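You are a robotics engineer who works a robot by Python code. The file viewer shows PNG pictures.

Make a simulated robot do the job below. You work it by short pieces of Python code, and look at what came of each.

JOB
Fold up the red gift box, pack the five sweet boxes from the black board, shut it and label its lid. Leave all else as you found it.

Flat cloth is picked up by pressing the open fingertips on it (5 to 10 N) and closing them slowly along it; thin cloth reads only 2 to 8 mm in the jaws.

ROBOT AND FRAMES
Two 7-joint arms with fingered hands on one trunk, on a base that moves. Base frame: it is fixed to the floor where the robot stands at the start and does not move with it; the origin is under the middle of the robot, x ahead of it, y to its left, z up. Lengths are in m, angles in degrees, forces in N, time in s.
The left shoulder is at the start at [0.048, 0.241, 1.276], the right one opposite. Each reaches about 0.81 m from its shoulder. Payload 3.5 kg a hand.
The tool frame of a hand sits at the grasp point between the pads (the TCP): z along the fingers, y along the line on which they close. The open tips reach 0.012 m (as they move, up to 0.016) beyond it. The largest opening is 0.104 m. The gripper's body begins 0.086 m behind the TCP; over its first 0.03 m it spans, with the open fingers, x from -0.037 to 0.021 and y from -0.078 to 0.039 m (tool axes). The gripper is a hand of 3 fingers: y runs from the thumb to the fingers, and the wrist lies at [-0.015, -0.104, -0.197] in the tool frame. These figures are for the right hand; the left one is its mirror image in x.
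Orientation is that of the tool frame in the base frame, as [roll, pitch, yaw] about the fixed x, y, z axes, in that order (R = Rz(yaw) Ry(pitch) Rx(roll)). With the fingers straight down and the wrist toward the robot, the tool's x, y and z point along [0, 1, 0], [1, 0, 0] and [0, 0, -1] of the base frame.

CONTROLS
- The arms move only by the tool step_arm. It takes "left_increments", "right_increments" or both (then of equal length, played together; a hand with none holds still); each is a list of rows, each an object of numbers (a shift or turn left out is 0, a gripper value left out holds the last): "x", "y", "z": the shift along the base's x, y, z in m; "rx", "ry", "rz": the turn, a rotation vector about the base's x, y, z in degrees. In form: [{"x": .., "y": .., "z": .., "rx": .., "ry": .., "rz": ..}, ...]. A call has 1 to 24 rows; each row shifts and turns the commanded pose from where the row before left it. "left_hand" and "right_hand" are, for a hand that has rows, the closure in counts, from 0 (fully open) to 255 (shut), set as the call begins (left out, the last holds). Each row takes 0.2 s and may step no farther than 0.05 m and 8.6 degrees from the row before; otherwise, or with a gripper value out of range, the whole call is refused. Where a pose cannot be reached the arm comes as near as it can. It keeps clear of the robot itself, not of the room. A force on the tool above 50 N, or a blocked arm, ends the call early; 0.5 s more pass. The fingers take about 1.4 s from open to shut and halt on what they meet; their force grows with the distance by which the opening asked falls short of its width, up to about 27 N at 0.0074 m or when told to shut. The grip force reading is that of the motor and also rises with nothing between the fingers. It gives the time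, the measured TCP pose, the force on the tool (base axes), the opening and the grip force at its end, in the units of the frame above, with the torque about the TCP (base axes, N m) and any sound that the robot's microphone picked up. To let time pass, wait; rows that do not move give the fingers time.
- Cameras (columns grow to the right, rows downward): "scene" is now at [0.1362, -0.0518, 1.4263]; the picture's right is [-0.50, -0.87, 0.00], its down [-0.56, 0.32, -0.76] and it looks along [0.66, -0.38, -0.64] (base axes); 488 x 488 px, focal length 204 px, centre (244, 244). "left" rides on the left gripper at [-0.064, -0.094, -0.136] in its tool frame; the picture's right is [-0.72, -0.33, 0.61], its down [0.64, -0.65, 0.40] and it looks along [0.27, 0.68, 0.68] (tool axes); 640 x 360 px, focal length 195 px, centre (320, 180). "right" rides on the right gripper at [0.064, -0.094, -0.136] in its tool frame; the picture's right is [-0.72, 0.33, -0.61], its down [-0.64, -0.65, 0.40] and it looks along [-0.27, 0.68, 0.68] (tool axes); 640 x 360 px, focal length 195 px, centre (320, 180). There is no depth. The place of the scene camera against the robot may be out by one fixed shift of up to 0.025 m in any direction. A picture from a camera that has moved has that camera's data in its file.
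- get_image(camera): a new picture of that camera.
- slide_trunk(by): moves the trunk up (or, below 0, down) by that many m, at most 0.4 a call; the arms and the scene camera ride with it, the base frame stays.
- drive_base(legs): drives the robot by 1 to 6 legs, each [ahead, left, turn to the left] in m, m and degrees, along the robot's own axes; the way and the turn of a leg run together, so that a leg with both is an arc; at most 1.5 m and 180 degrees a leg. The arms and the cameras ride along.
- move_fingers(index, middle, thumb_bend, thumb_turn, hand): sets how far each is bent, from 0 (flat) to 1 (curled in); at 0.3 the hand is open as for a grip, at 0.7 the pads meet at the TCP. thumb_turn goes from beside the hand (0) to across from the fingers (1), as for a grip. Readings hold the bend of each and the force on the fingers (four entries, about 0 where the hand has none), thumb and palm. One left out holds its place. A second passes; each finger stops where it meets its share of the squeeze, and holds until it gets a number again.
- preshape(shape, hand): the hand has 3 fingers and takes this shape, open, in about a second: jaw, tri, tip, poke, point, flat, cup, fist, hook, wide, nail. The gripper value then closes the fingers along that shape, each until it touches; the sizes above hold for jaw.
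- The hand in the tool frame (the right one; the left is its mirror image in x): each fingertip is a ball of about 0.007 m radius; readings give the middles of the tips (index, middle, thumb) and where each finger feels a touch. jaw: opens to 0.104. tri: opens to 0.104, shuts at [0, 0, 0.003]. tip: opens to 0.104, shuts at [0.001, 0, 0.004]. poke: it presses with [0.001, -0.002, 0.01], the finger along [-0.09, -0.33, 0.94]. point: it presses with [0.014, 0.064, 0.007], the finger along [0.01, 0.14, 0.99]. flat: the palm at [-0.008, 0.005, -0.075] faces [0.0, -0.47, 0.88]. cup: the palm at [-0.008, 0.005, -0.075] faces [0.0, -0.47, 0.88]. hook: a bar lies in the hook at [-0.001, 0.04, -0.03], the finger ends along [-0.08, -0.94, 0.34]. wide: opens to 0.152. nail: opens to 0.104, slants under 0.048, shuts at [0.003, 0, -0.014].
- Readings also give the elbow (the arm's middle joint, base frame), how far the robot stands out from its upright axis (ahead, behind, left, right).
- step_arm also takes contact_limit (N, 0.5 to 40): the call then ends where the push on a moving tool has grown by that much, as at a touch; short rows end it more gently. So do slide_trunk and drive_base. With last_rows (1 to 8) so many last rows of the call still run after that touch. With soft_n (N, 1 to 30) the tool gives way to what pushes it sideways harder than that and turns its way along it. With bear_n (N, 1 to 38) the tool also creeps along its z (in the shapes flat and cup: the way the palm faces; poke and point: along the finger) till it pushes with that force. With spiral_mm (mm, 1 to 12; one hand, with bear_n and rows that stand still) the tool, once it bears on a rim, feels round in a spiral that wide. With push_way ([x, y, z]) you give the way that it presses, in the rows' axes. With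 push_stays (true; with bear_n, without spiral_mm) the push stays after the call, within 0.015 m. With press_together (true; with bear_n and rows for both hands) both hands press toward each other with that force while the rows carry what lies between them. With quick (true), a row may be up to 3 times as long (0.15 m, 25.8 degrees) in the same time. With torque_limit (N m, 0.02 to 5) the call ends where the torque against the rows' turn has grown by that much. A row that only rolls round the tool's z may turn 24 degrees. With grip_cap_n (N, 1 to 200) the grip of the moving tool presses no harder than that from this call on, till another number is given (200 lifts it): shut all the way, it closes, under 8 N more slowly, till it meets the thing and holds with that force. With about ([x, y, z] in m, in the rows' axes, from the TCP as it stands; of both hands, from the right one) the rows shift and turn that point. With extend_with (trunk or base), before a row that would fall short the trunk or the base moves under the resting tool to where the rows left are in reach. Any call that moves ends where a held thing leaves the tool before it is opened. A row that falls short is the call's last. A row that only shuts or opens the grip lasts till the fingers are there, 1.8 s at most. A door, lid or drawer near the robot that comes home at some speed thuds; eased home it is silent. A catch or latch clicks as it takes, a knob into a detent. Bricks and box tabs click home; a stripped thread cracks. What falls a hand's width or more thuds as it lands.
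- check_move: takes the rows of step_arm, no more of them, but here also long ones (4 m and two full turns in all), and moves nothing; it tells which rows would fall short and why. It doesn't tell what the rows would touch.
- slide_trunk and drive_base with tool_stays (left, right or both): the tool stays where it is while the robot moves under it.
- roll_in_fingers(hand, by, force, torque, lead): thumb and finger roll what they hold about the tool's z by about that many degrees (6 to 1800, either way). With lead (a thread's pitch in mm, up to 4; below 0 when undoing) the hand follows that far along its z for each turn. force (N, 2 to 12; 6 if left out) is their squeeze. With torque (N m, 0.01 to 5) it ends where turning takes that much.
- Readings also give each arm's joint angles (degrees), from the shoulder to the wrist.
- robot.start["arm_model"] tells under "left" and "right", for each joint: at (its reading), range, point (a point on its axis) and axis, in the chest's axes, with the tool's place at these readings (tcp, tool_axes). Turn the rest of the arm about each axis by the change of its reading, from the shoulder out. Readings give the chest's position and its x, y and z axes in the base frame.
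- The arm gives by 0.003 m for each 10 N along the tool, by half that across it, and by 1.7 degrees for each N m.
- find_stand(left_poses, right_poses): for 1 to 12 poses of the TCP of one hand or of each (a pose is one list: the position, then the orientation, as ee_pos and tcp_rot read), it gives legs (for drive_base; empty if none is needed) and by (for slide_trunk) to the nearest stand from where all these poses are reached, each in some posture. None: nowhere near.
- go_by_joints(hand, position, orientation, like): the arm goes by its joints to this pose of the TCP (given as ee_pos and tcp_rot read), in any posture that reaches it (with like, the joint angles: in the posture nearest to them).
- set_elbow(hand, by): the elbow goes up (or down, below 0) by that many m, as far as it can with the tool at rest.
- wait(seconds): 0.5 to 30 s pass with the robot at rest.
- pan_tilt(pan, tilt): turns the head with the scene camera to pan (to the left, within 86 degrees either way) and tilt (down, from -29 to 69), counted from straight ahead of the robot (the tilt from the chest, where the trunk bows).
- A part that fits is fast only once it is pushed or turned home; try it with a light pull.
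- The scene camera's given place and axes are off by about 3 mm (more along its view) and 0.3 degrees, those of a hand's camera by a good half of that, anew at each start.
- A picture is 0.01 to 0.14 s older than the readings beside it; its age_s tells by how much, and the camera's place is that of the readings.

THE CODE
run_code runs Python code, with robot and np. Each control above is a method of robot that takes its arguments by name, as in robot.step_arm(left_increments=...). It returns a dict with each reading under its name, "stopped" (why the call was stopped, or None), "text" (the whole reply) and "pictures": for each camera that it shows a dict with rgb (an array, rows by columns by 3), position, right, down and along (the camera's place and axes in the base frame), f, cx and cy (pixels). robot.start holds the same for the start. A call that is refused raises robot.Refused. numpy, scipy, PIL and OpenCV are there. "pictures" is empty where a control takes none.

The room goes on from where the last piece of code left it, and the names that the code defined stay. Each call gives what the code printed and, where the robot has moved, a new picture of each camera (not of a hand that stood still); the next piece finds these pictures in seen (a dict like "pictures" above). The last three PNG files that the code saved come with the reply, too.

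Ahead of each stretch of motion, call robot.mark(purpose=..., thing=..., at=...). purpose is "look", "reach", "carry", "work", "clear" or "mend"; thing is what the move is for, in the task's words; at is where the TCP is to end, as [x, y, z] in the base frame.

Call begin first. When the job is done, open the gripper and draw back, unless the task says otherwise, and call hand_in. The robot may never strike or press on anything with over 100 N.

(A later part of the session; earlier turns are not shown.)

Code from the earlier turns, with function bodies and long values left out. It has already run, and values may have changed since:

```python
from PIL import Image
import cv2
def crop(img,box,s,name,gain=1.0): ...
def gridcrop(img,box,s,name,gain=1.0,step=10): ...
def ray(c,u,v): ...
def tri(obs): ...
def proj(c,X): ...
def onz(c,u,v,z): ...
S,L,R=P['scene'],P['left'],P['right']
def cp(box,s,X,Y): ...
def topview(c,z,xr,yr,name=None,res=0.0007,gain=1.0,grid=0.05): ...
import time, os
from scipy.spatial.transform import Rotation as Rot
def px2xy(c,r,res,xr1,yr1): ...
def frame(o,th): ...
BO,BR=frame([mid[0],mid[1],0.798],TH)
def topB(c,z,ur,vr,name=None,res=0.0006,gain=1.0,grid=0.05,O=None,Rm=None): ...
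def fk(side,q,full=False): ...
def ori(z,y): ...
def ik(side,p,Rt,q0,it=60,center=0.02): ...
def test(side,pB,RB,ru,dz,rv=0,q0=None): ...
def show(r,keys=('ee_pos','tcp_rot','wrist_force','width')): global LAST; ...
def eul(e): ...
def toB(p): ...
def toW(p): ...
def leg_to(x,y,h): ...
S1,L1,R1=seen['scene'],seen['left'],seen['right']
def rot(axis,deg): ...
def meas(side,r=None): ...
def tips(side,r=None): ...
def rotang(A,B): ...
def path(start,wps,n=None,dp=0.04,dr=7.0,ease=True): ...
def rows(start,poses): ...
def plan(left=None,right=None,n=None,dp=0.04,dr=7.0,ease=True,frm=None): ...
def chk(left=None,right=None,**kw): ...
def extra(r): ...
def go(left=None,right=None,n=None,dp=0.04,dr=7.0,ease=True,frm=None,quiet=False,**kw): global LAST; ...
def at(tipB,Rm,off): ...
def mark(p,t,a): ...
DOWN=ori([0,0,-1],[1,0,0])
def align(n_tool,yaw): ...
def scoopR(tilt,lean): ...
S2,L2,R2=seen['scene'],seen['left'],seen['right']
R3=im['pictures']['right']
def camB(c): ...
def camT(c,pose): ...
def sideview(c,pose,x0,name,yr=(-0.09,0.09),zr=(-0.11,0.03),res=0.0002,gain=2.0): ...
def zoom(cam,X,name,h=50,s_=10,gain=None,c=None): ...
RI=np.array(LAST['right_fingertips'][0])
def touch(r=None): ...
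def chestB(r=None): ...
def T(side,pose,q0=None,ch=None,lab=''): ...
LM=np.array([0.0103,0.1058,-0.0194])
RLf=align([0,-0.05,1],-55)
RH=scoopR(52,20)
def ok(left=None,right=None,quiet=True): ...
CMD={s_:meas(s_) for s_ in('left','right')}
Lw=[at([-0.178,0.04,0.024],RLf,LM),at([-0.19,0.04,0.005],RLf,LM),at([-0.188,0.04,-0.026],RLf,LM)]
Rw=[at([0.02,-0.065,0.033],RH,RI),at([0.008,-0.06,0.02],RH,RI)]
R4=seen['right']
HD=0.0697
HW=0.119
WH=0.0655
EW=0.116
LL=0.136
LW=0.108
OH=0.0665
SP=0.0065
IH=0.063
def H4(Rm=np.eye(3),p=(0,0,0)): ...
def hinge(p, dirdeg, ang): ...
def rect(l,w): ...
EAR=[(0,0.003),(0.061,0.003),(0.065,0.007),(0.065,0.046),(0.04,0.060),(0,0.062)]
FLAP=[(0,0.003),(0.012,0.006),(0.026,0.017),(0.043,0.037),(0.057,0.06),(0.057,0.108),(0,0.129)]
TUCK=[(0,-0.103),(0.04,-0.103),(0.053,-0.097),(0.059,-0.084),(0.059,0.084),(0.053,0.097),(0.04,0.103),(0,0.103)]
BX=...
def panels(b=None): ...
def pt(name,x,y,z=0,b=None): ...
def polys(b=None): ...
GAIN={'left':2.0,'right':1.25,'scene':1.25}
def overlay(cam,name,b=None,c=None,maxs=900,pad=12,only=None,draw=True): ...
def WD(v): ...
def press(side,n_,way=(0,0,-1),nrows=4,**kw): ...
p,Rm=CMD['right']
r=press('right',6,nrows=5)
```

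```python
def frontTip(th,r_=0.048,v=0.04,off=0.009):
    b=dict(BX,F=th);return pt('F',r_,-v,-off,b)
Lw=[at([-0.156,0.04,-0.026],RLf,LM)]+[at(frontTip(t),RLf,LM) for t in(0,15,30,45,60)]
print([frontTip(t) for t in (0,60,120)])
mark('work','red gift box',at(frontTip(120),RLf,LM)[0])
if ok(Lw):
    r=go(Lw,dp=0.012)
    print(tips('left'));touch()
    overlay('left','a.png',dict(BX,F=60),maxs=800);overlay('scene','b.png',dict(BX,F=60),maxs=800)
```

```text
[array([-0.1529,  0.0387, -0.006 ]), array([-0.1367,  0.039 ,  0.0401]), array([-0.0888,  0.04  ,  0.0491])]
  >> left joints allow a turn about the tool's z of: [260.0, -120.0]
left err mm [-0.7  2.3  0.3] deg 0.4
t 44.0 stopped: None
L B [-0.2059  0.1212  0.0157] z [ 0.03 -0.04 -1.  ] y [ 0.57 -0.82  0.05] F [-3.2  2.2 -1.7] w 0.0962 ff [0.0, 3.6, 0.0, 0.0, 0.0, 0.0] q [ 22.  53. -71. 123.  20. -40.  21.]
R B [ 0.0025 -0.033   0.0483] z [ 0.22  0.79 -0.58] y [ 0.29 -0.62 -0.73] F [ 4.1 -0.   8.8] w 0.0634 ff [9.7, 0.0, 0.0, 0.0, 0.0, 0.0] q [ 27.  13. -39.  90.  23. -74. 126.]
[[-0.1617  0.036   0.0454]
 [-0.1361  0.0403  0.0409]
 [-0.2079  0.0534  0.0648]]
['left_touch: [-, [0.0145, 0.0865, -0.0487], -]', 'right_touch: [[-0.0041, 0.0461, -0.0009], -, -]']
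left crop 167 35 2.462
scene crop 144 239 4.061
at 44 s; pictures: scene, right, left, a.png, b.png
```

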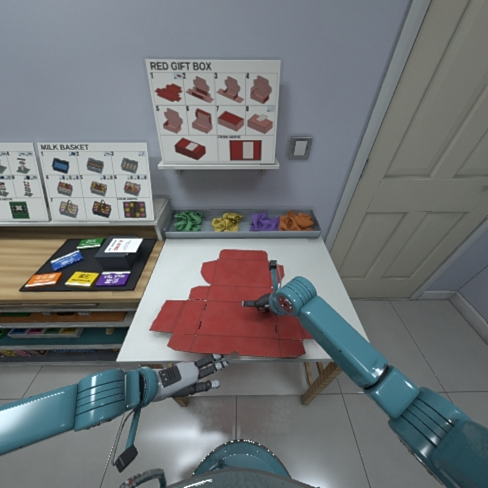

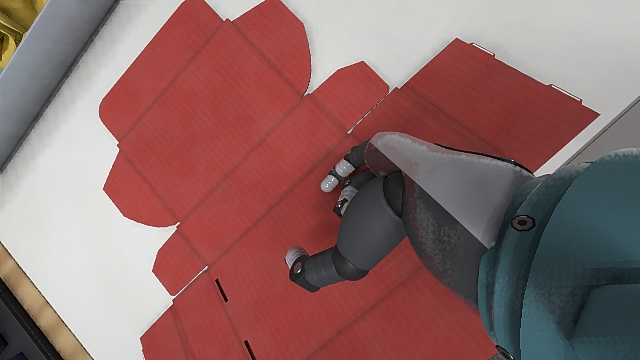

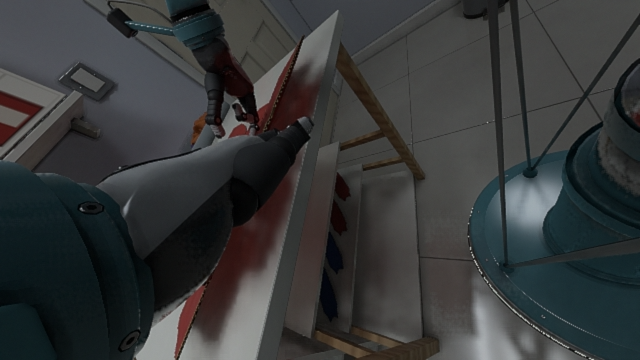

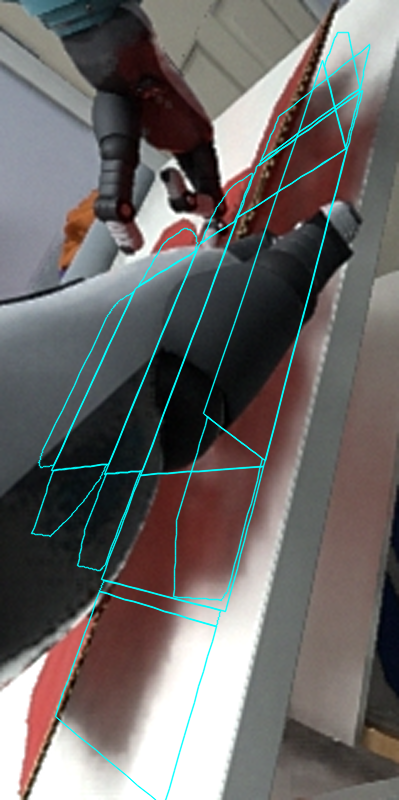

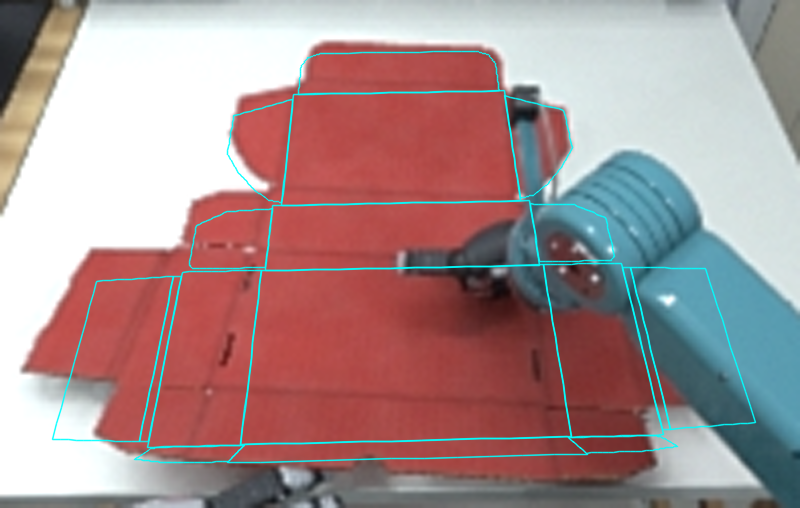

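```python
from scipy.optimize import least_squares
def edgepts(c,cam,inner=True,maxn=500):
    im=c['rgb'].astype(np.float32);k=3
    big=cv2.resize(cv2.GaussianBlur(im,(0,0),0.6),None,fx=k,fy=k,interpolation=cv2.INTER_CUBIC)
    Rr,G,B=big[...,0],big[...,1],big[...,2]
    m=((Rr>1.55*G)&(Rr>1.45*B)&(Rr>18)&(G<1.35*B+6)).astype(np.uint8)
    m=cv2.morphologyEx(m,cv2.MORPH_OPEN,np.ones((5,5),np.uint8))
    near=cv2.dilate(m,np.ones((9,9),np.uint8))>0
    g=cv2.GaussianBlur(np.log(big.mean(2)+10),(0,0),1.6)
    e=cv2.Canny((cv2.Sobel(g,cv2.CV_32F,1,0)*2000).astype(np.int16),(cv2.Sobel(g,cv2.CV_32F,0,1)*2000).astype(np.int16),110,220,L2gradient=True)>0
    # drop edges against the dark or teal robot
    lum=big.mean(2);ref=np.percentile(lum[m>0],60) if m.any() else 50
    bad=((m==0)&(Rr<1.25*G)&((lum<1.25*ref)|(Rr<0.8*G))).astype(np.uint8)
    bad=cv2.morphologyEx(bad,cv2.MORPH_OPEN,np.ones((7,7),np.uint8));bad=cv2.dilate(bad,np.ones((15,15),np.uint8))>0
    ys,xs=np.nonzero(e&near&~bad);Pp=np.stack([xs+0.5,ys+0.5],1)/k
    if len(Pp)>maxn:Pp=Pp[np.random.RandomState(0).choice(len(Pp),maxn,replace=False)]
    return Pp
def segs3(b):
    A=[];Bb=[]
    for k,pl in polys(b).items(): A.append(pl);Bb.append(np.roll(pl,-1,0))
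    return np.vstack(A),np.vstack(Bb)
def dist2seg(cb,A,Bb,Pp):
    za=(A-cb['position'])@cb['along'];zb=(Bb-cb['position'])@cb['along'];okk=(za>0.02)|(zb>0.02)
    A,Bb,za,zb=A[okk].copy(),Bb[okk].copy(),za[okk],zb[okk]
    i=za<0.02;A[i]+=(Bb[i]-A[i])*((0.02-za[i])/(zb[i]-za[i]))[:,None]
    i=zb<0.02;Bb[i]+=(A[i]-Bb[i])*((0.02-zb[i])/(za[i]-zb[i]+1e-9))[:,None]
    a=proj(cb,A);d=proj(cb,Bb)-a
    w=Pp[:,None]-a[None];t=np.clip((w*d).sum(2)/((d*d).sum(1)+1e-9),0,1)
    return np.sqrt(((w-t[...,None]*d)**2).sum(2).min(1)+1e-4)
def grab(cams=('scene','left','right')): return {k:robot.get_image(camera=k)['pictures'][k] for k in cams}
def fit(pics,keys,b0=None,scales=(6,2.5,1),gate=25,sig=None,verbose=True):
    b0=dict(BX if b0 is None else b0);D=[]
    for cam,c in pics.items():
        Pp=edgepts(c,cam,maxn=2500);cb=camB(c)
        if len(Pp)==0: continue
        Pp=Pp[dist2seg(cb,*segs3(b0),Pp)<gate*(0.5 if cam=='scene' else 1)][:450]
        if len(Pp)>5:D.append((cb,Pp))
    sc=np.array([0.001 if k in'uvw' else 1.0 for k in keys]);x0=np.array([b0[k] for k in keys])/sc;x=x0.copy()
    def res(x,s_):
        b=dict(b0);b.update(zip(keys,x*sc));A,Bb=segs3(b)
        d=np.concatenate([dist2seg(cb,A,Bb,Pp) for cb,Pp in D])
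        return np.r_[s_*np.sqrt(np.log1p((d/s_)**2)),(x-x0)*0.05]
    for s_ in scales: o=least_squares(res,x,args=(s_,),diff_step=None,max_nfev=15,x_scale=1.0);x=o.x
    b=dict(b0);b.update(zip(keys,map(float,x*sc)))
    if verbose: print({k:round(b[k],4 if k in'uvw' else 1) for k in keys},'inl',[round(float((dist2seg(cb,*segs3(b),Pp)<1.2).mean()),2) for cb,Pp in D],'cost',round(o.cost,1))
    return b
pics=grab()
t0=time.time()
b=fit(pics,['u','v','w','yaw','roll','pitch','F','B','lid','T','OL','OR'],dict(BX,u=-0.02,w=0.035,roll=5,pitch=10,F=15,B=5,lid=5),scales=(10,4,2,1),gate=40)
print(time.time()-t0)
overlay('right','a.png',b,pics['right'],maxs=800);overlay('scene','b.png',b,pics['scene'],maxs=800);overlay('left','c.png',b,pics['left'],maxs=800)
print(polys(b)['DR'],polys(b)['base'])
```

```text
{'u': -0.0234, 'v': 0.0056, 'w': 0.02, 'yaw': -3.5, 'roll': -0.4, 'pitch': 16.5, 'F': 13.7, 'B': 20.2, 'lid': -4.3, 'T': 0.2, 'OL': 3.1, 'OR': 2.7} inl [0.41, 0.36, 0.63] cost 1227.5
7.582053899765015
right crop 86 0 1.515
scene crop 141 237 3.96
left crop 160 23 2.374
[[ 0.1052 -0.1102  0.0051]
 [ 0.1075 -0.1224  0.0051]
 [ 0.1176 -0.137   0.0051]
 [ 0.1366 -0.1552  0.005 ]
 [ 0.1587 -0.1705  0.0049]
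 [ 0.2066 -0.1733  0.0045]
 [ 0.231  -0.1177  0.0039]] [[-0.0971 -0.1091  0.0405]
 [ 0.0363 -0.1172  0.0009]
 [ 0.0503  0.1204 -0.0005]
 [-0.0831  0.1285  0.0391]]
at 44 s; pictures: a.png, b.png, c.png
```

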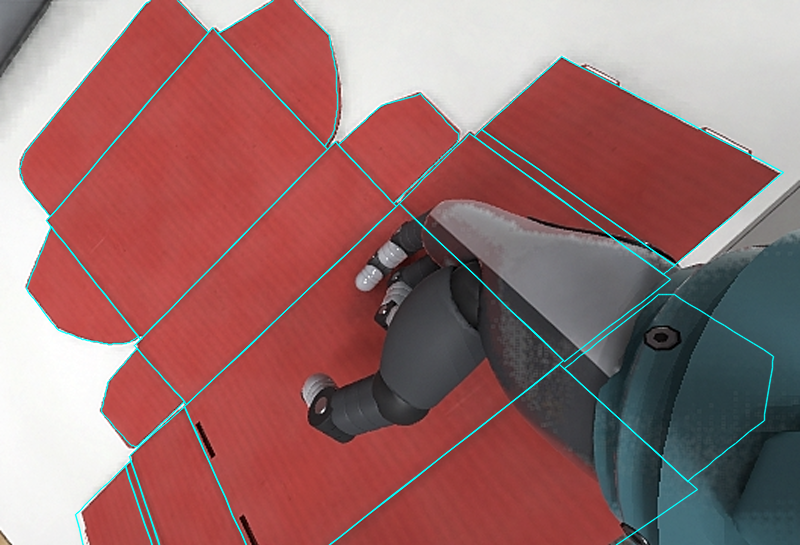

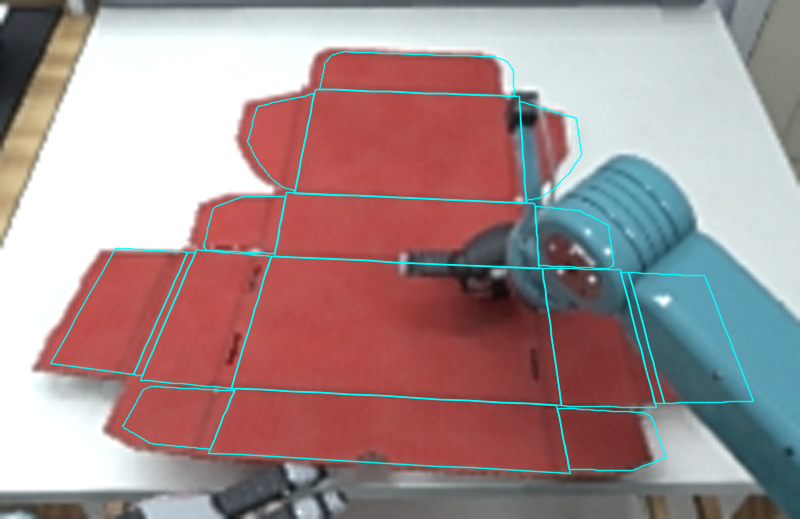

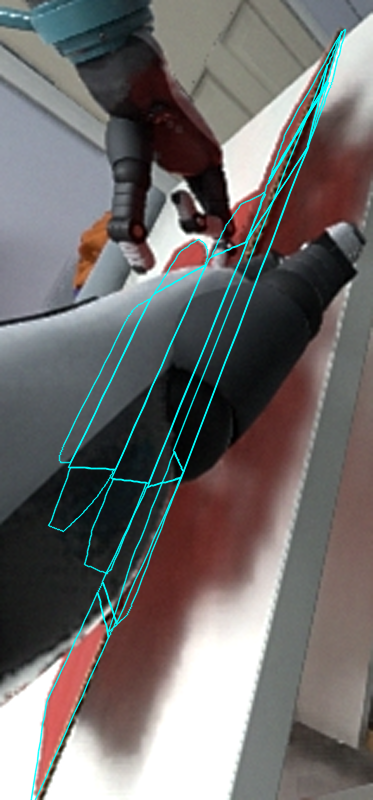

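```python
def vis(c,cam,name,box,s_=3):
    Pp=edgepts(c,cam,maxn=4000);x0,y0,x1,y1=box
    im=np.ascontiguousarray(cv2.resize(np.clip(c['rgb'][y0:y1,x0:x1]*GAIN[cam],0,255).astype(np.uint8),None,fx=s_,fy=s_,interpolation=cv2.INTER_CUBIC))
    for p in Pp: cv2.circle(im,tuple(((p-[x0,y0])*s_).astype(int).tolist()),1,(0,255,255),-1)
    Image.fromarray(im).save(name)
vis(S2,'scene','a.png',(140,235,340,375),5);vis(R4,'right','b.png',(60,0,560,360),2)
```

```text
at 44 s; pictures: a.png, b.png
```

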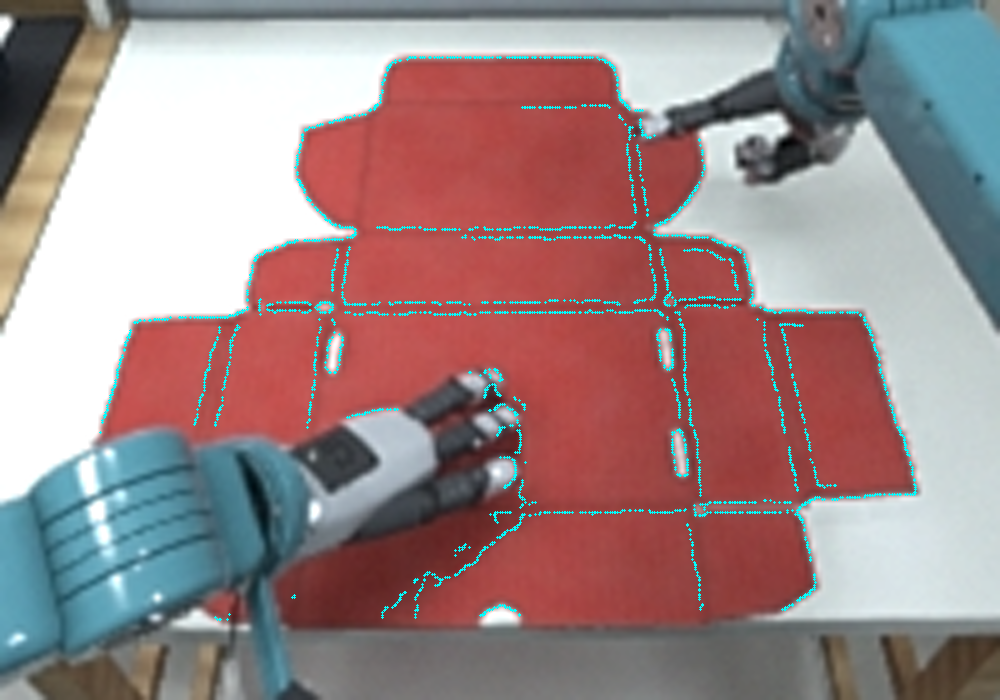

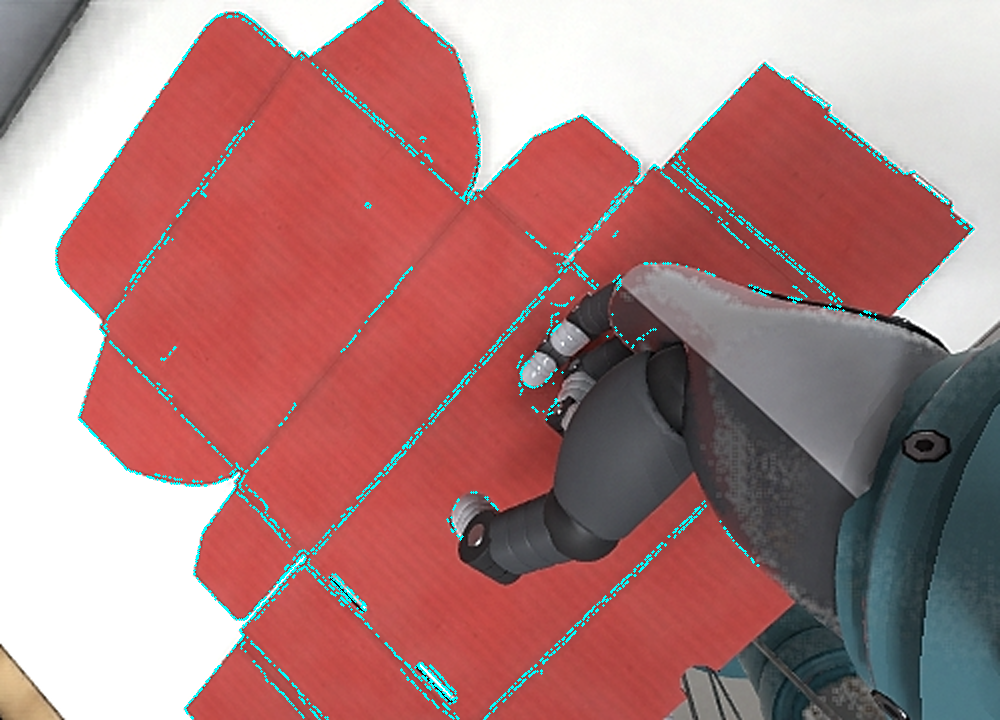

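```python
from scipy import ndimage as ndi
def edgepts(c,cam,maxn=500,thr=0.10,rthr=0.012):
    im=c['rgb'].astype(np.float32);k=2
    big=cv2.resize(cv2.GaussianBlur(im,(0,0),0.55),None,fx=k,fy=k,interpolation=cv2.INTER_CUBIC)
    Rr,G,B=big[...,0],big[...,1],big[...,2]
    m=((Rr>1.55*G)&(Rr>1.45*B)&(Rr>16)&(G<1.35*B+6)).astype(np.uint8)
    m=cv2.morphologyEx(m,cv2.MORPH_OPEN,np.ones((3,3),np.uint8))
    if not m.any(): return np.zeros((0,2))
    near=cv2.dilate(m,np.ones((7,7),np.uint8))>0
    lum=big.mean(2);ref=np.percentile(lum[m>0],60)
    g=cv2.GaussianBlur(lum,(0,0),1.2)/ref
    sx=cv2.Sobel(g,cv2.CV_32F,1,0)/4;sy=cv2.Sobel(g,cv2.CV_32F,0,1)/4
    e=cv2.Canny((sx*5000).astype(np.int16),(sy*5000).astype(np.int16),thr*3000,thr*5000,L2gradient=True)>0
    strong=cv2.dilate((np.hypot(sx,sy)>0.2).astype(np.uint8),np.ones((9,9),np.uint8))>0
    g2=cv2.GaussianBlur(Rr,(0,0),1.6);g2=g2/(cv2.GaussianBlur(Rr,(0,0),6)+5)
    gy,gx=np.gradient(g2);gyy,gxy=np.gradient(gy);gxx=np.gradient(gx,axis=1)
    lam=((gxx+gyy)/2+np.sqrt(((gxx-gyy)/2)**2+gxy**2))*4;ang=0.5*np.arctan2(2*gxy,gxx-gyy)
    Y,X=np.mgrid[:g.shape[0],:g.shape[1]].astype(np.float32);cx_,sy_=np.cos(ang).astype(np.float32),np.sin(ang).astype(np.float32)
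    lam=lam.astype(np.float32)
    rid=(lam>rthr)&(lam>=cv2.remap(lam,X+cx_,Y+sy_,cv2.INTER_LINEAR))&(lam>=cv2.remap(lam,X-cx_,Y-sy_,cv2.INTER_LINEAR))&(cv2.erode(m,np.ones((9,9),np.uint8))>0)&~strong
    e&=~(cv2.dilate(rid.astype(np.uint8),np.ones((7,7),np.uint8))>0)
    bad=((m==0)&(Rr<1.25*G)&((lum<1.2*ref)|(Rr<0.8*G))).astype(np.uint8)
    bad=cv2.morphologyEx(bad,cv2.MORPH_OPEN,np.ones((5,5),np.uint8));bad=cv2.dilate(bad,np.ones((9,9),np.uint8))>0
    A=((e&near)|rid)&~bad
    n,lb,stt,_=cv2.connectedComponentsWithStats(A.astype(np.uint8),connectivity=8);A&=(stt[:,4]>=12)[lb]
    ys,xs=np.nonzero(A);Pp=np.stack([xs+0.5,ys+0.5],1)/k
    return Pp[np.random.RandomState(0).permutation(len(Pp))[:maxn]]
vis(S2,'scene','a.png',(140,235,340,375),4)
def corr(c,x):
    c2=dict(c);A=np.stack([c['right'],c['down'],c['along']],1);A2=A@Rot.from_rotvec(np.radians(x[:3])).as_matrix()
    c2['right'],c2['down'],c2['along']=A2.T;c2['position']=c['position']+A@np.array(x[3:6])*0.001;return c2
flat=dict(BX,u=0,v=0,yaw=0,w=0.002)
ep=[[('scene',S),('left',L),('right',R)],[('scene',S1),('left',L1),('right',R1),('scene',S2),('left',L2),('right',R2)],[('right',R4)],[('right',R3)]]
init=[(0,0,0),(0,0,0),(-34.5,1,1.1),(-35,0,0)]
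DD=[]
for i,e in enumerate(ep):
    for cam,c in e:
        Pp=edgepts(c,cam,maxn=3000);b=dict(flat,u=init[i][0]/1000,v=init[i][1]/1000,yaw=init[i][2])
        Pp=Pp[dist2seg(camB(c),*segs3(b),Pp)<6][:300];DD.append((i,cam,c,Pp))
ci={'scene':0,'left':6,'right':12}
def resc(x,s_):
    out=[];SG=[segs3(dict(flat,u=x[19+3*i]/1000,v=x[20+3*i]/1000,yaw=x[21+3*i],w=x[18]/1000)) for i in range(4)]
    for i,cam,c,Pp in DD:
        d=dist2seg(camB(corr(c,x[ci[cam]:ci[cam]+6])),*SG[i],Pp);out.append(s_*np.sqrt(np.log1p((d/s_)**2)))
    pr=np.r_[x[0:3]/0.3,x[3:6]/12,x[6:9]/0.18,x[9:12]/2,x[12:15]/0.18,x[15:18]/2,(x[18]-3)/1.5,(x[19:22]-x[22:25])/[3,3,0.3]]
    return np.r_[np.concatenate(out),pr*1.5]
x=np.r_[np.zeros(18),2,np.ravel(init)].astype(float)
for s_ in(2,0.8): x=least_squares(resc,x,args=(s_,),max_nfev=14).x
print(x[:18].reshape(3,6).round(2),x[18],x[19:].reshape(4,3).round(2))
SG=[segs3(dict(flat,u=x[19+3*i]/1000,v=x[20+3*i]/1000,yaw=x[21+3*i],w=x[18]/1000)) for i in range(4)]
print([(i,cam,round(float(np.median(dist2seg(camB(corr(c,x[ci[cam]:ci[cam]+6])),*SG[i],Pp))),2)) for i,cam,c,Pp in DD])
XC=x.copy()
```

```text
[[ 0.01  0.09 -0.02  8.51  3.08  1.11]
 [ 0.02  0.09  0.02  2.69  1.8  -1.88]
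 [-0.07  0.06  0.15 -0.43  1.72 -2.32]] 3.7480096120159296 [[ -5.67   0.51   0.27]
 [ -5.81   1.76   0.23]
 [-36.01   3.9    1.01]
 [-34.61   4.83  -0.29]]
[(0, 'scene', 0.37), (0, 'left', 0.29), (0, 'right', 0.37), (1, 'scene', 0.26), (1, 'left', 0.42), (1, 'right', 0.37), (1, 'scene', 0.26), (1, 'left', 0.5), (1, 'right', 0.36), (2, 'right', 0.4), (3, 'right', 0.39)]
at 44 s; pictures: a.png
```

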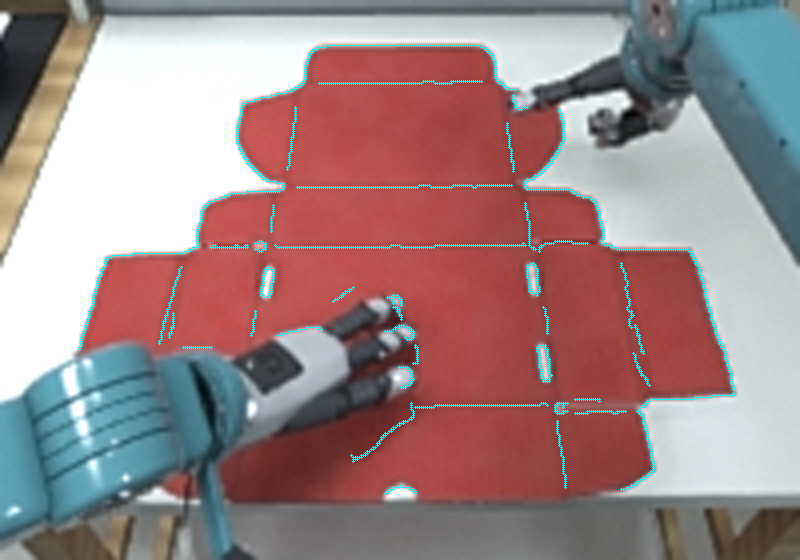

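```python
def fix(c,cam):
    if c.get('fixed'): return c
    c2=corr(c,XC[ci[cam]:ci[cam]+6]);c2['fixed']=True;return c2
def grab(cams=('scene','left','right')): return {k:fix(robot.get_image(camera=k)['pictures'][k],k) for k in cams}
_ov=overlay
def overlay(cam,name,b=None,c=None,**kw):
    return _ov(cam,name,b,fix(c,cam) if c is not None else grab([cam])[cam],**kw)
def ov3(b,pics,name='a.png',maxs=620,**kw):
    ims=[]
    for cam,c in pics.items():
        import io,contextlib
        with contextlib.redirect_stdout(io.StringIO()): 
            if os.path.exists('/tmp/o.png'): os.remove('/tmp/o.png')
            overlay(cam,'/tmp/o.png',b,c,maxs=maxs,**kw)
        if os.path.exists('/tmp/o.png'): ims.append(np.array(Image.open('/tmp/o.png')))
    h=max(i.shape[0] for i in ims)
    Image.fromarray(np.hstack([np.pad(i,((0,h-i.shape[0]),(0,4),(0,0))) for i in ims])).save(name)
BX['w']=0.0037
pics={k:fix(v,k) for k,v in pics.items()}
b=fit(pics,['u','v','w','yaw','roll','pitch','F','B','lid','T','OL','OR'],dict(b,v=0.009),scales=(4,2,1),gate=15)
ov3(b,pics)
print(polys(b)['DR'][:,2],polys(b)['base'],polys(b)['B'])
```

```text
{'u': -0.0257, 'v': 0.006, 'w': 0.023, 'yaw': -3.5, 'roll': -0.0, 'pitch': 15.5, 'F': -17.1, 'B': 16.2, 'lid': -0.8, 'T': 0.3, 'OL': 0.4, 'OR': 2.3} inl [0.8, 0.5, 0.77] cost 773.5
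[0.0052 0.0052 0.0052 0.0051 0.0051 0.0051 0.005 ] [[-0.1    -0.1087  0.0416]
 [ 0.0341 -0.1169  0.0044]
 [ 0.0485  0.1207  0.0044]
 [-0.0856  0.1288  0.0416]] [[ 0.0343 -0.1139  0.0044]
 [ 0.0997 -0.1178  0.0052]
 [ 0.1137  0.1137  0.0052]
 [ 0.0483  0.1177  0.0044]]
at 44 s; pictures: o.png, a.png
```

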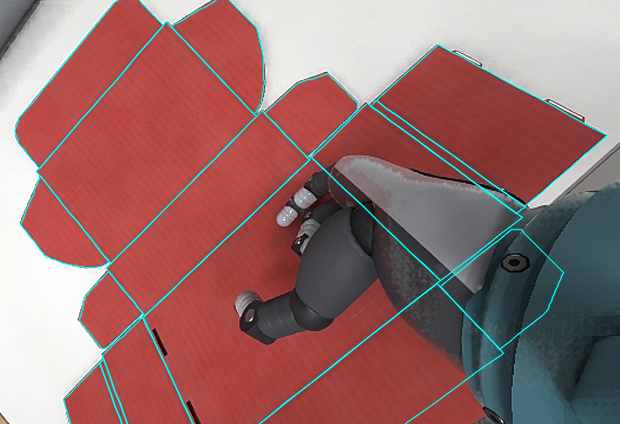

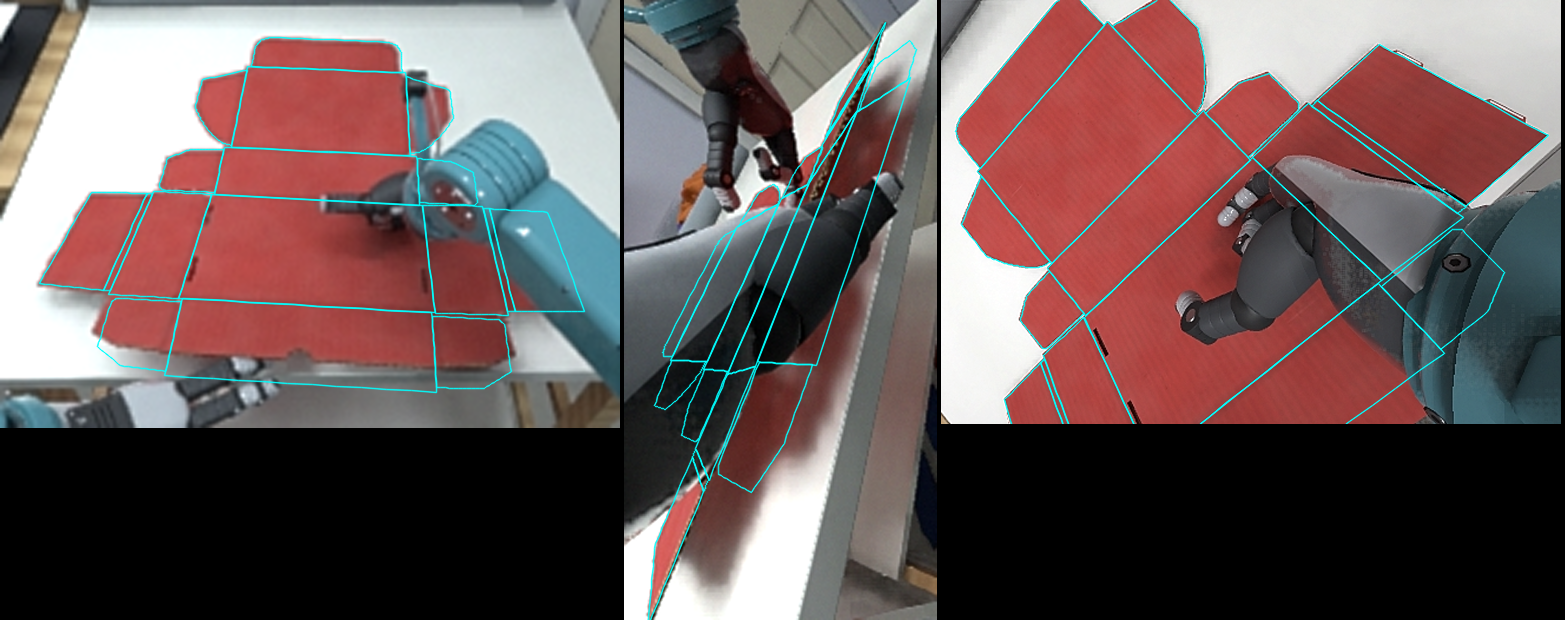

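```python
BX.update(b);BX['F']=13.7
def ov3(b,pics,name='a.png',maxs=560,draw=True,pad=12):
    ims=[]
    for cam,c in pics.items():
        cb=camB(c);Hh,Ww=c['rgb'].shape[:2];segs=[]
        for k,pl in polys(b).items():
            for i in range(len(pl)):
                X=np.linspace(pl[i],pl[(i+1)%len(pl)],12);X=X[(X-cb['position'])@cb['along']>0.02]
                if len(X)>1: segs.append(proj(cb,X))
        if not segs: continue
        A=np.vstack(segs);A=A[(A[:,0]>0)&(A[:,0]<Ww)&(A[:,1]>0)&(A[:,1]<Hh)]
        if len(A)<5: continue
        x0,y0=np.maximum(A.min(0)-pad,0).astype(int);x1,y1=np.minimum(A.max(0)+pad,[Ww,Hh]).astype(int)
        s_=min(maxs/(x1-x0),maxs/(y1-y0),9)
        im=np.clip(c['rgb'][y0:y1,x0:x1]*GAIN[cam],0,255).astype(np.uint8);im=np.ascontiguousarray(cv2.resize(im,None,fx=s_,fy=s_,interpolation=cv2.INTER_CUBIC))
        if draw:
            for sg in segs: cv2.polylines(im,[np.round((sg-[x0,y0])*s_).clip(-1e4,1e4).astype(np.int32)],False,(0,255,255),1,cv2.LINE_AA)
        ims.append(im)
    h=max(i.shape[0] for i in ims)
    Image.fromarray(np.hstack([np.pad(i,((0,h-i.shape[0]),(0,4),(0,0))) for i in ims])).save(name)
def hand(yaw,pitch=0,roll=0): return rot([0,0,1],yaw)@rot([0,1,0],-pitch)@rot([1,0,0],roll)@DOWN
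for yaw in(-45,-55,-65):
    for w in(0.04,0.10):
        T('left',at([-0.12,0.02,w],hand(yaw,38),LM),lab=f'L {yaw} {w}')
q=None
for th,tilt,lean in((0,60,30),(0,65,40),(30,80,50),(60,85,72),(90,85,90),(120,85,110)):
    a=np.radians(th);tip=np.array([0.04+0.12*np.cos(a)+0.009*np.sin(a),-0.15,0.004+0.12*np.sin(a)+(0.009 if th==0 else -0.009*np.cos(a))])
    q=T('right',at(tip,scoopR(tilt,lean),RI),q0=q,lab=f'R {th}')
```

```text
L -45 0.04 [-12.  25. -35.  91. -23.  14.  30.] e 0.0 0.0 margin 48 elbow [-0.5   0.35  0.2 ] wrist [-0.32  0.21  0.05]
L -45 0.1 [-14.  33. -38. 107. -24.   3.  37.] e 0.0 0.0 margin 37 elbow [-0.5   0.39  0.22] wrist [-0.32  0.21  0.11]
L -55 0.04 [  3.  36. -53.  87.  -2.  19.  22.] e 0.0 0.0 margin 57 elbow [-0.43  0.4   0.22] wrist [-0.29  0.24  0.05]
L -55 0.1 [  1.  43. -52. 103.  -3.   9.  26.] e 0.0 0.0 margin 41 elbow [-0.44  0.43  0.24] wrist [-0.29  0.24  0.11]
L -65 0.04 [ 23.  42. -77.  81.  12.  27.  18.] e 0.0 0.0 margin 63 elbow [-0.36  0.42  0.25] wrist [-0.25  0.26  0.05]
L -65 0.1 [ 24.  50. -76.  98.  16.  18.  18.] e 0.0 0.0 margin 46 elbow [-0.36  0.45  0.28] wrist [-0.25  0.26  0.11]
R 0 [ 46.  13. -34.  45.  54. -47.  86.] e 0.0 0.0 margin 36 elbow [-0.23 -0.29  0.27] wrist [ 0.05 -0.25  0.2 ]
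R 0 [ 41.  15. -31.  47.  65. -38.  70.] e 0.0 0.0 margin 38 elbow [-0.25 -0.3   0.26] wrist [ 0.03 -0.27  0.17]
R 30 [ 38.  15. -19.  44.  89. -47.  36.] e 0.0 0.0 margin 38 elbow [-0.26 -0.31  0.25] wrist [ 0.02 -0.32  0.17]
R 60 [ 24.  14.  -4.  60.  97. -52.  11.] e 0.0 0.0 margin 37 elbow [-0.32 -0.31  0.21] wrist [-0.04 -0.33  0.15]
R 90 [ 12.   8.   7.  71. 104. -58. -12.] e 0.0 0.0 margin 31 elbow [-0.37 -0.28  0.19] wrist [-0.11 -0.33  0.12]
R 120 [ 10.   2.  16.  61. 113. -75. -44.] e 0.0 0.0 margin 25 elbow [-0.39 -0.26  0.18] wrist [-0.16 -0.33  0.06]
at 44 s; pictures: none, as the robot has not moved
```

```python
RLl=hand(-52,38)
Lw=[at([-0.134,0.035,0.04],hand(-53,20),LM),at([-0.122,0.022,0.036],RLl,LM)]
mark('work','red gift box',Lw[-1][0])
if ok(Lw):
    r=go(Lw,dp=0.012,dr=5)
    print(tips('left'));touch()
    pics=grab()
    b=fit(pics,['u','v','w','yaw','roll','pitch','F','B','lid'],dict(BX,pitch=10,B=10,F=8,w=0.016),scales=(6,2,1),gate=20);ov3(b,pics)
```

```text
>> left joints allow a turn about the tool's z of: [240.0, -60.0]
left err mm [-0.4  0.3  0.6] deg 0.2
t 46.5 stopped: None
L B [-0.1745  0.0722 -0.0438] z [ 0.38 -0.48 -0.79] y [ 0.48 -0.62  0.62] F [-1.1  0.2 -2. ] w 0.0962 ff [0.0, 2.6, 0.0, 0.1, 0.0, 0.0] q [ -2.  34. -48.  88.  -5.  18.  21.]
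R B [ 0.0006 -0.0349  0.0464] z [ 0.21  0.79 -0.58] y [ 0.27 -0.62 -0.74] F [ 0.3 -2.3  5.8] w 0.0637 ff [5.7, 0.1, 0.1, 0.0, 0.1, 0.0] q [ 27.  13. -39.  90.  23. -75. 126.]
[[-0.1467  0.0168  0.0352]
 [-0.123   0.023   0.0354]
 [-0.1962  0.0347  0.0277]]
['left_touch: [-, [0.0152, 0.1087, -0.0246], -]', 'right_touch: [[-0.0052, 0.0451, 0.0], -, -]']
{'u': -0.0252, 'v': 0.0063, 'w': 0.0185, 'yaw': -5.3, 'roll': 0.4, 'pitch': 13.7, 'F': 4.2, 'B': 16.1, 'lid': -2.7} inl [0.8, 0.6, 0.65] cost 719.6
at 46 s; pictures: scene, left, a.png
```

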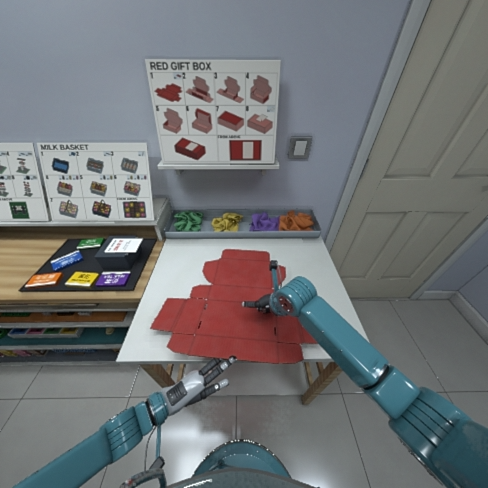

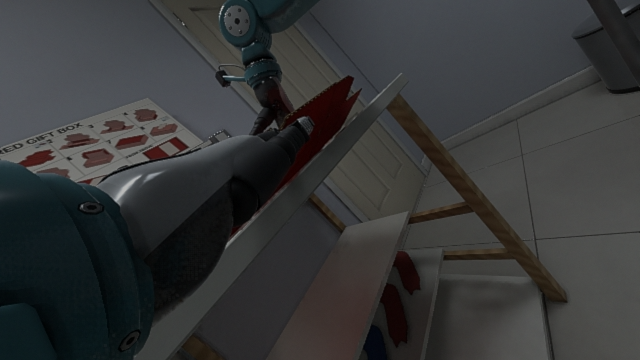

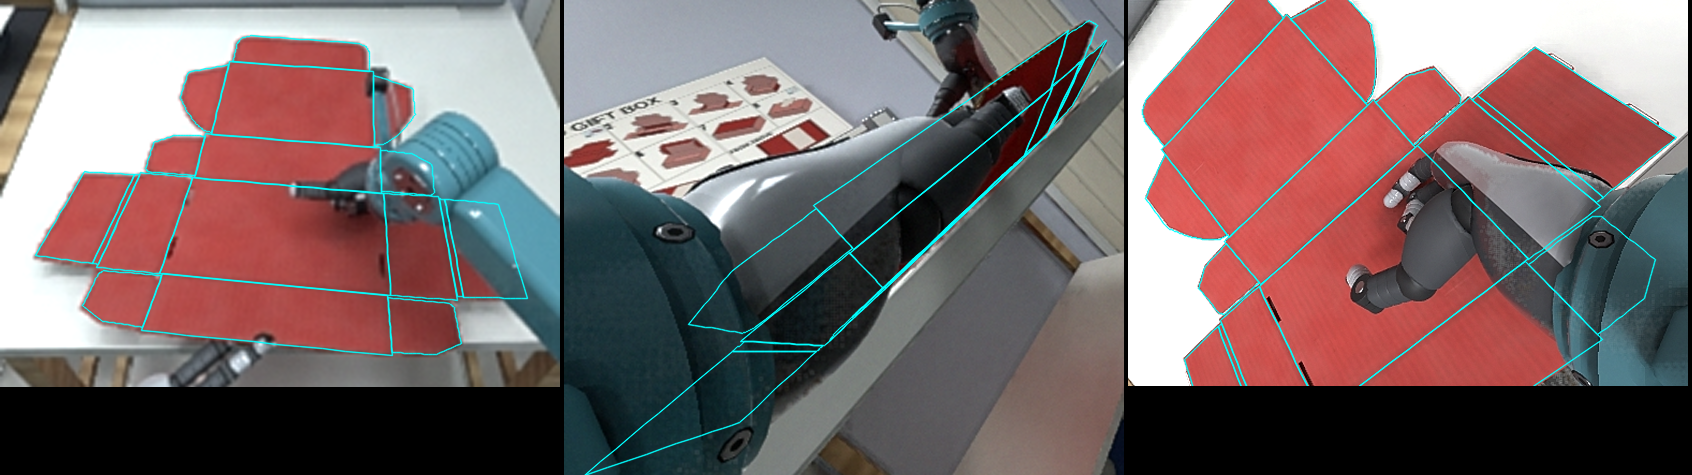

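```python
BX.update(b)
CMD['right']=meas('right');tr=tips('right')[0]
RS=scoopR(60,32)
Rw=[at(tr+[0.003,0,0.03],RH,RI),at([0.06,-0.12,0.06],scoopR(56,26),RI),at([0.135,-0.195,0.045],RS,RI),at([0.145,-0.205,0.02],RS,RI)]
mark('reach','red gift box',Rw[-1][0])
if ok(None,Rw):
    r=go(None,Rw,dp=0.02)
    Lw=[at([-0.113,0.022,0.105],hand(-52,40),LM)]
    mark('work','red gift box',Lw[-1][0])
    r=go(Lw,dp=0.012)
    print(tips('left'),tips('right'));touch()
    pics=grab()
    b=fit(pics,['u','v','w','yaw','roll','pitch','F','B','lid','T'],dict(BX,u=-0.02,pitch=17,B=6,lid=3,F=1,w=0.082),scales=(10,4,2,1),gate=30);ov3(b,pics)
    print(polys(b)['DR'])
```

```text
>> right joints allow a turn about the tool's z of: [30.0, -30.0]
right err mm [-2.5  2.  -2.2] deg 0.6
t 49.8 stopped: None
L B [-0.1743  0.0722 -0.0434] z [ 0.38 -0.48 -0.79] y [ 0.48 -0.62  0.62] F [ 0.3 -0.4 -1.1] w 0.0962 ff [0.0, 0.4, 0.0, 0.1, 0.0, 0.0] q [ -2.  34. -48.  88.  -5.  18.  21.]
R B [ 0.1265 -0.1808  0.0444] z [ 0.26  0.87 -0.43] y [ 0.46 -0.5  -0.74] F [-0.4 -0.1  0.2] w 0.0632 ff [0.0, 0.0, 0.0, 0.0, 0.0, 0.0] q [ 40.  19. -27.  54.  55. -51.  82.]
  >> left joints allow a turn about the tool's z of: [250.0, -60.0]
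left err mm [-0.3  0.3  0.9] deg 0.1
t 51.6 stopped: None
L B [-0.1636  0.07    0.023 ] z [ 0.4  -0.51 -0.77] y [ 0.47 -0.6   0.64] F [ 0.  -0.8 -0.7] w 0.0962 ff [0.1, 0.4, 0.0, 0.1, 0.0, 0.0] q [ -3.  40. -47. 103.  -3.   9.  24.]
R B [ 0.1264 -0.1808  0.0442] z [ 0.25  0.87 -0.43] y [ 0.45 -0.5  -0.74] F [-0.1  0.2  0.5] w 0.0632 ff [0.1, 0.0, 0.1, 0.0, 0.1, 0.0] q [ 40.  20. -27.  54.  54. -51.  82.]
[[-0.1373  0.0167  0.104 ]
 [-0.1118  0.0218  0.105 ]
 [-0.1867  0.0344  0.0951]] [[ 0.1427 -0.2025  0.0169]
 [ 0.1056 -0.219   0.0627]
 [ 0.1073 -0.1642  0.0742]]
['left_touch: [-, [0.015, 0.1093, -0.0251], -]']
{'u': -0.0158, 'v': 0.008, 'w': 0.0791, 'yaw': -5.6, 'roll': 0.1, 'pitch': 20.1, 'F': -1.2, 'B': 7.4, 'lid': 1.5, 'T': -0.2} inl [0.92, 0.4, 0.58] cost 947.3
[[ 0.1052 -0.1124  0.04  ]
 [ 0.107  -0.1246  0.0394]
 [ 0.1164 -0.1396  0.0373]
 [ 0.1342 -0.1584  0.0334]
 [ 0.1553 -0.1746  0.0289]
 [ 0.2022 -0.1792  0.0196]
 [ 0.2283 -0.1244  0.0156]]
at 52 s; pictures: scene, right, left, a.png
```

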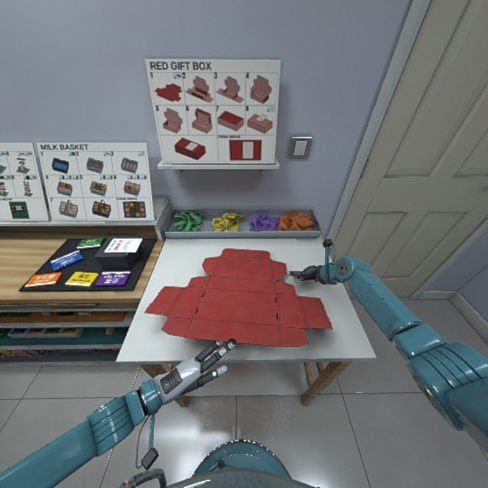

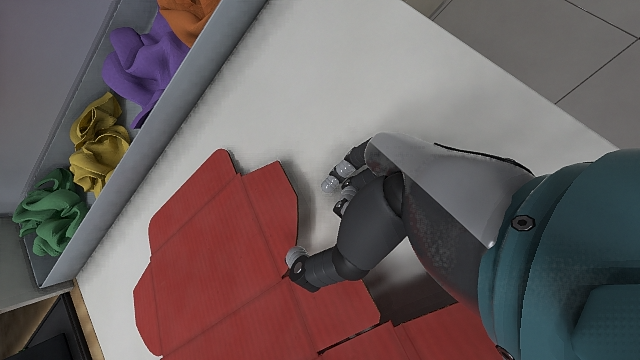

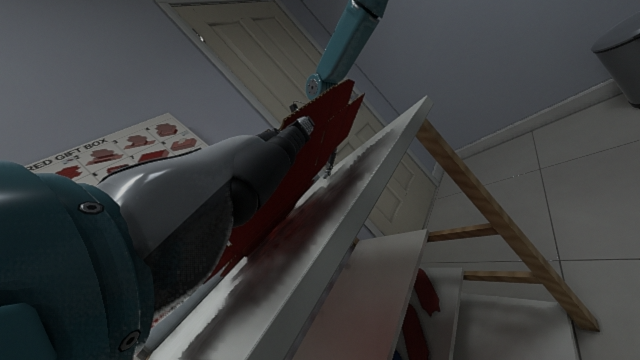

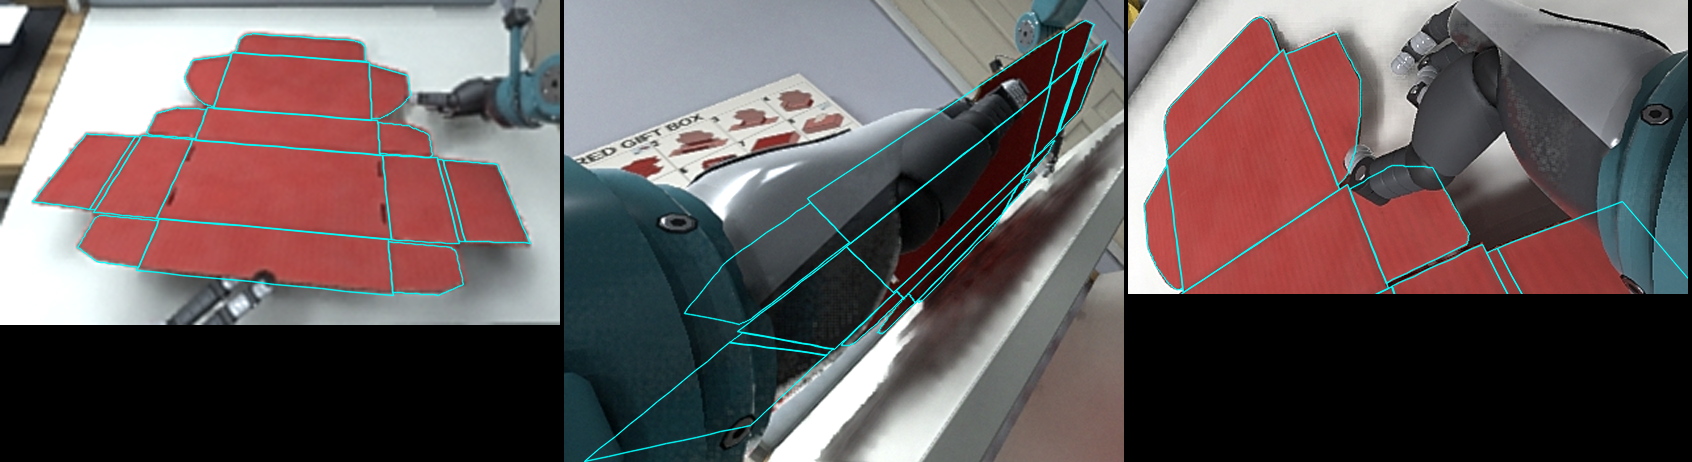

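```python
BX.update(b)
Rw=[at([0.152,-0.175,0.016],RS,RI),at([0.154,-0.148,0.016],RS,RI)]
mark('reach','red gift box',Rw[-1][0])
r=go(None,Rw,dp=0.012);print(tips('right'));touch()
RLp=hand(-42,4)
Lw=[at([-0.122,0.022,0.03],hand(-52,40),LM),at([-0.135,0.025,0.016],hand(-52,40),LM),at([-0.165,0.035,0.006],hand(-52,38),LM),at([-0.185,0.04,0.008],hand(-52,34),LM),at([-0.18,0.035,0.04],hand(-50,25),LM),at([-0.06,0.0,0.05],hand(-43,6),LM),at([-0.022,-0.005,0.035],RLp,LM)]
if ok(Lw):
    mark('carry','red gift box',Lw[2][0])
    r=go(Lw[:3],dp=0.014,quiet=True)
    mark('reach','red gift box',Lw[-1][0])
    r=go(Lw[3:],dp=0.025)
    print(tips('left'),tips('right'));touch()
    pics=grab()
    b=fit(pics,['u','v','w','yaw','roll','pitch','F','B','lid','T','DR','OL'],dict(BX,u=-0.028,pitch=-2,roll=-2,B=3,lid=0,F=1,w=0.01),scales=(10,4,2,1),gate=30);ov3(b,pics)
    print(polys(b)['DR'])
```

```text
>> right joints allow a turn about the tool's z of: [30.0, -30.0]
right err mm [-2.8  0.6 -2.1] deg 0.7
t 53.1 stopped: None
L B [-0.1636  0.0699  0.023 ] z [ 0.4  -0.51 -0.76] y [ 0.47 -0.6   0.65] F [-0.   0.5  0.3] w 0.0962 ff [0.1, 0.5, 0.0, 0.0, 0.0, 0.1] q [ -3.  40. -47. 103.  -3.   9.  24.]
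R B [ 0.1352 -0.1252  0.0405] z [ 0.25  0.87 -0.43] y [ 0.45 -0.5  -0.74] F [-0.6  0.1 -0.6] w 0.0632 ff [0.0, 0.1, 0.0, 0.0, 0.0, 0.0] q [ 42.  13. -29.  52.  48. -49.  87.]
[[ 0.1515 -0.147   0.0132]
 [ 0.1144 -0.1634  0.059 ]
 [ 0.1161 -0.1086  0.0705]]
['left_touch: [-, [0.015, 0.1108, -0.0255], -]']
  >> left joints allow a turn about the tool's z of: [230.0, -70.0]
  >> left joints allow a turn about the tool's z of: [210.0, -60.0]
left err mm [ 0.9 -0.2  1.1] deg 0.2
t 58.3 stopped: None
L B [-0.1054  0.0569  0.0094] z [ 0.05 -0.05 -1.  ] y [ 0.74 -0.67  0.07] F [-0.1 -0.2  1.4] w 0.0962 ff [0.1, 0.0, 0.0, 0.0, 0.1, 0.0] q [ 19.  29. -53. 107.  18. -52.  16.]
R B [ 0.135  -0.1255  0.0403] z [ 0.25  0.87 -0.43] y [ 0.45 -0.5  -0.74] F [ 0.1 -0.2 -0.4] w 0.0635 ff [0.4, 0.0, 0.0, 0.0, 0.0, 0.0] q [ 42.  13. -29.  52.  48. -49.  87.]
[[-0.0433 -0.0154  0.0409]
 [-0.0208 -0.0045  0.0361]
 [-0.0925 -0.0087  0.0597]] [[ 0.1522 -0.1462  0.0123]
 [ 0.1143 -0.1637  0.0588]
 [ 0.1159 -0.1089  0.0703]]
['right_touch: [[0.0063, 0.0427, -0.0239], -, -]']
{'u': -0.019, 'v': 0.0073, 'w': 0.0074, 'yaw': -4.8, 'roll': -1.8, 'pitch': -0.5, 'F': 6.5, 'B': 3.4, 'lid': -0.4, 'T': 1.3, 'DR': 3.6, 'OL': 0.8} inl [0.84, 0.61, 0.49] cost 1005.7
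[[ 0.1095 -0.1117  0.0159]
 [ 0.1114 -0.1239  0.0172]
 [ 0.1211 -0.1386  0.0191]
 [ 0.1396 -0.1571  0.0219]
 [ 0.1612 -0.1729  0.0246]
 [ 0.209  -0.1769  0.0275]
 [ 0.2348 -0.122   0.0235]]
at 58 s; pictures: scene, right, left, a.png
```

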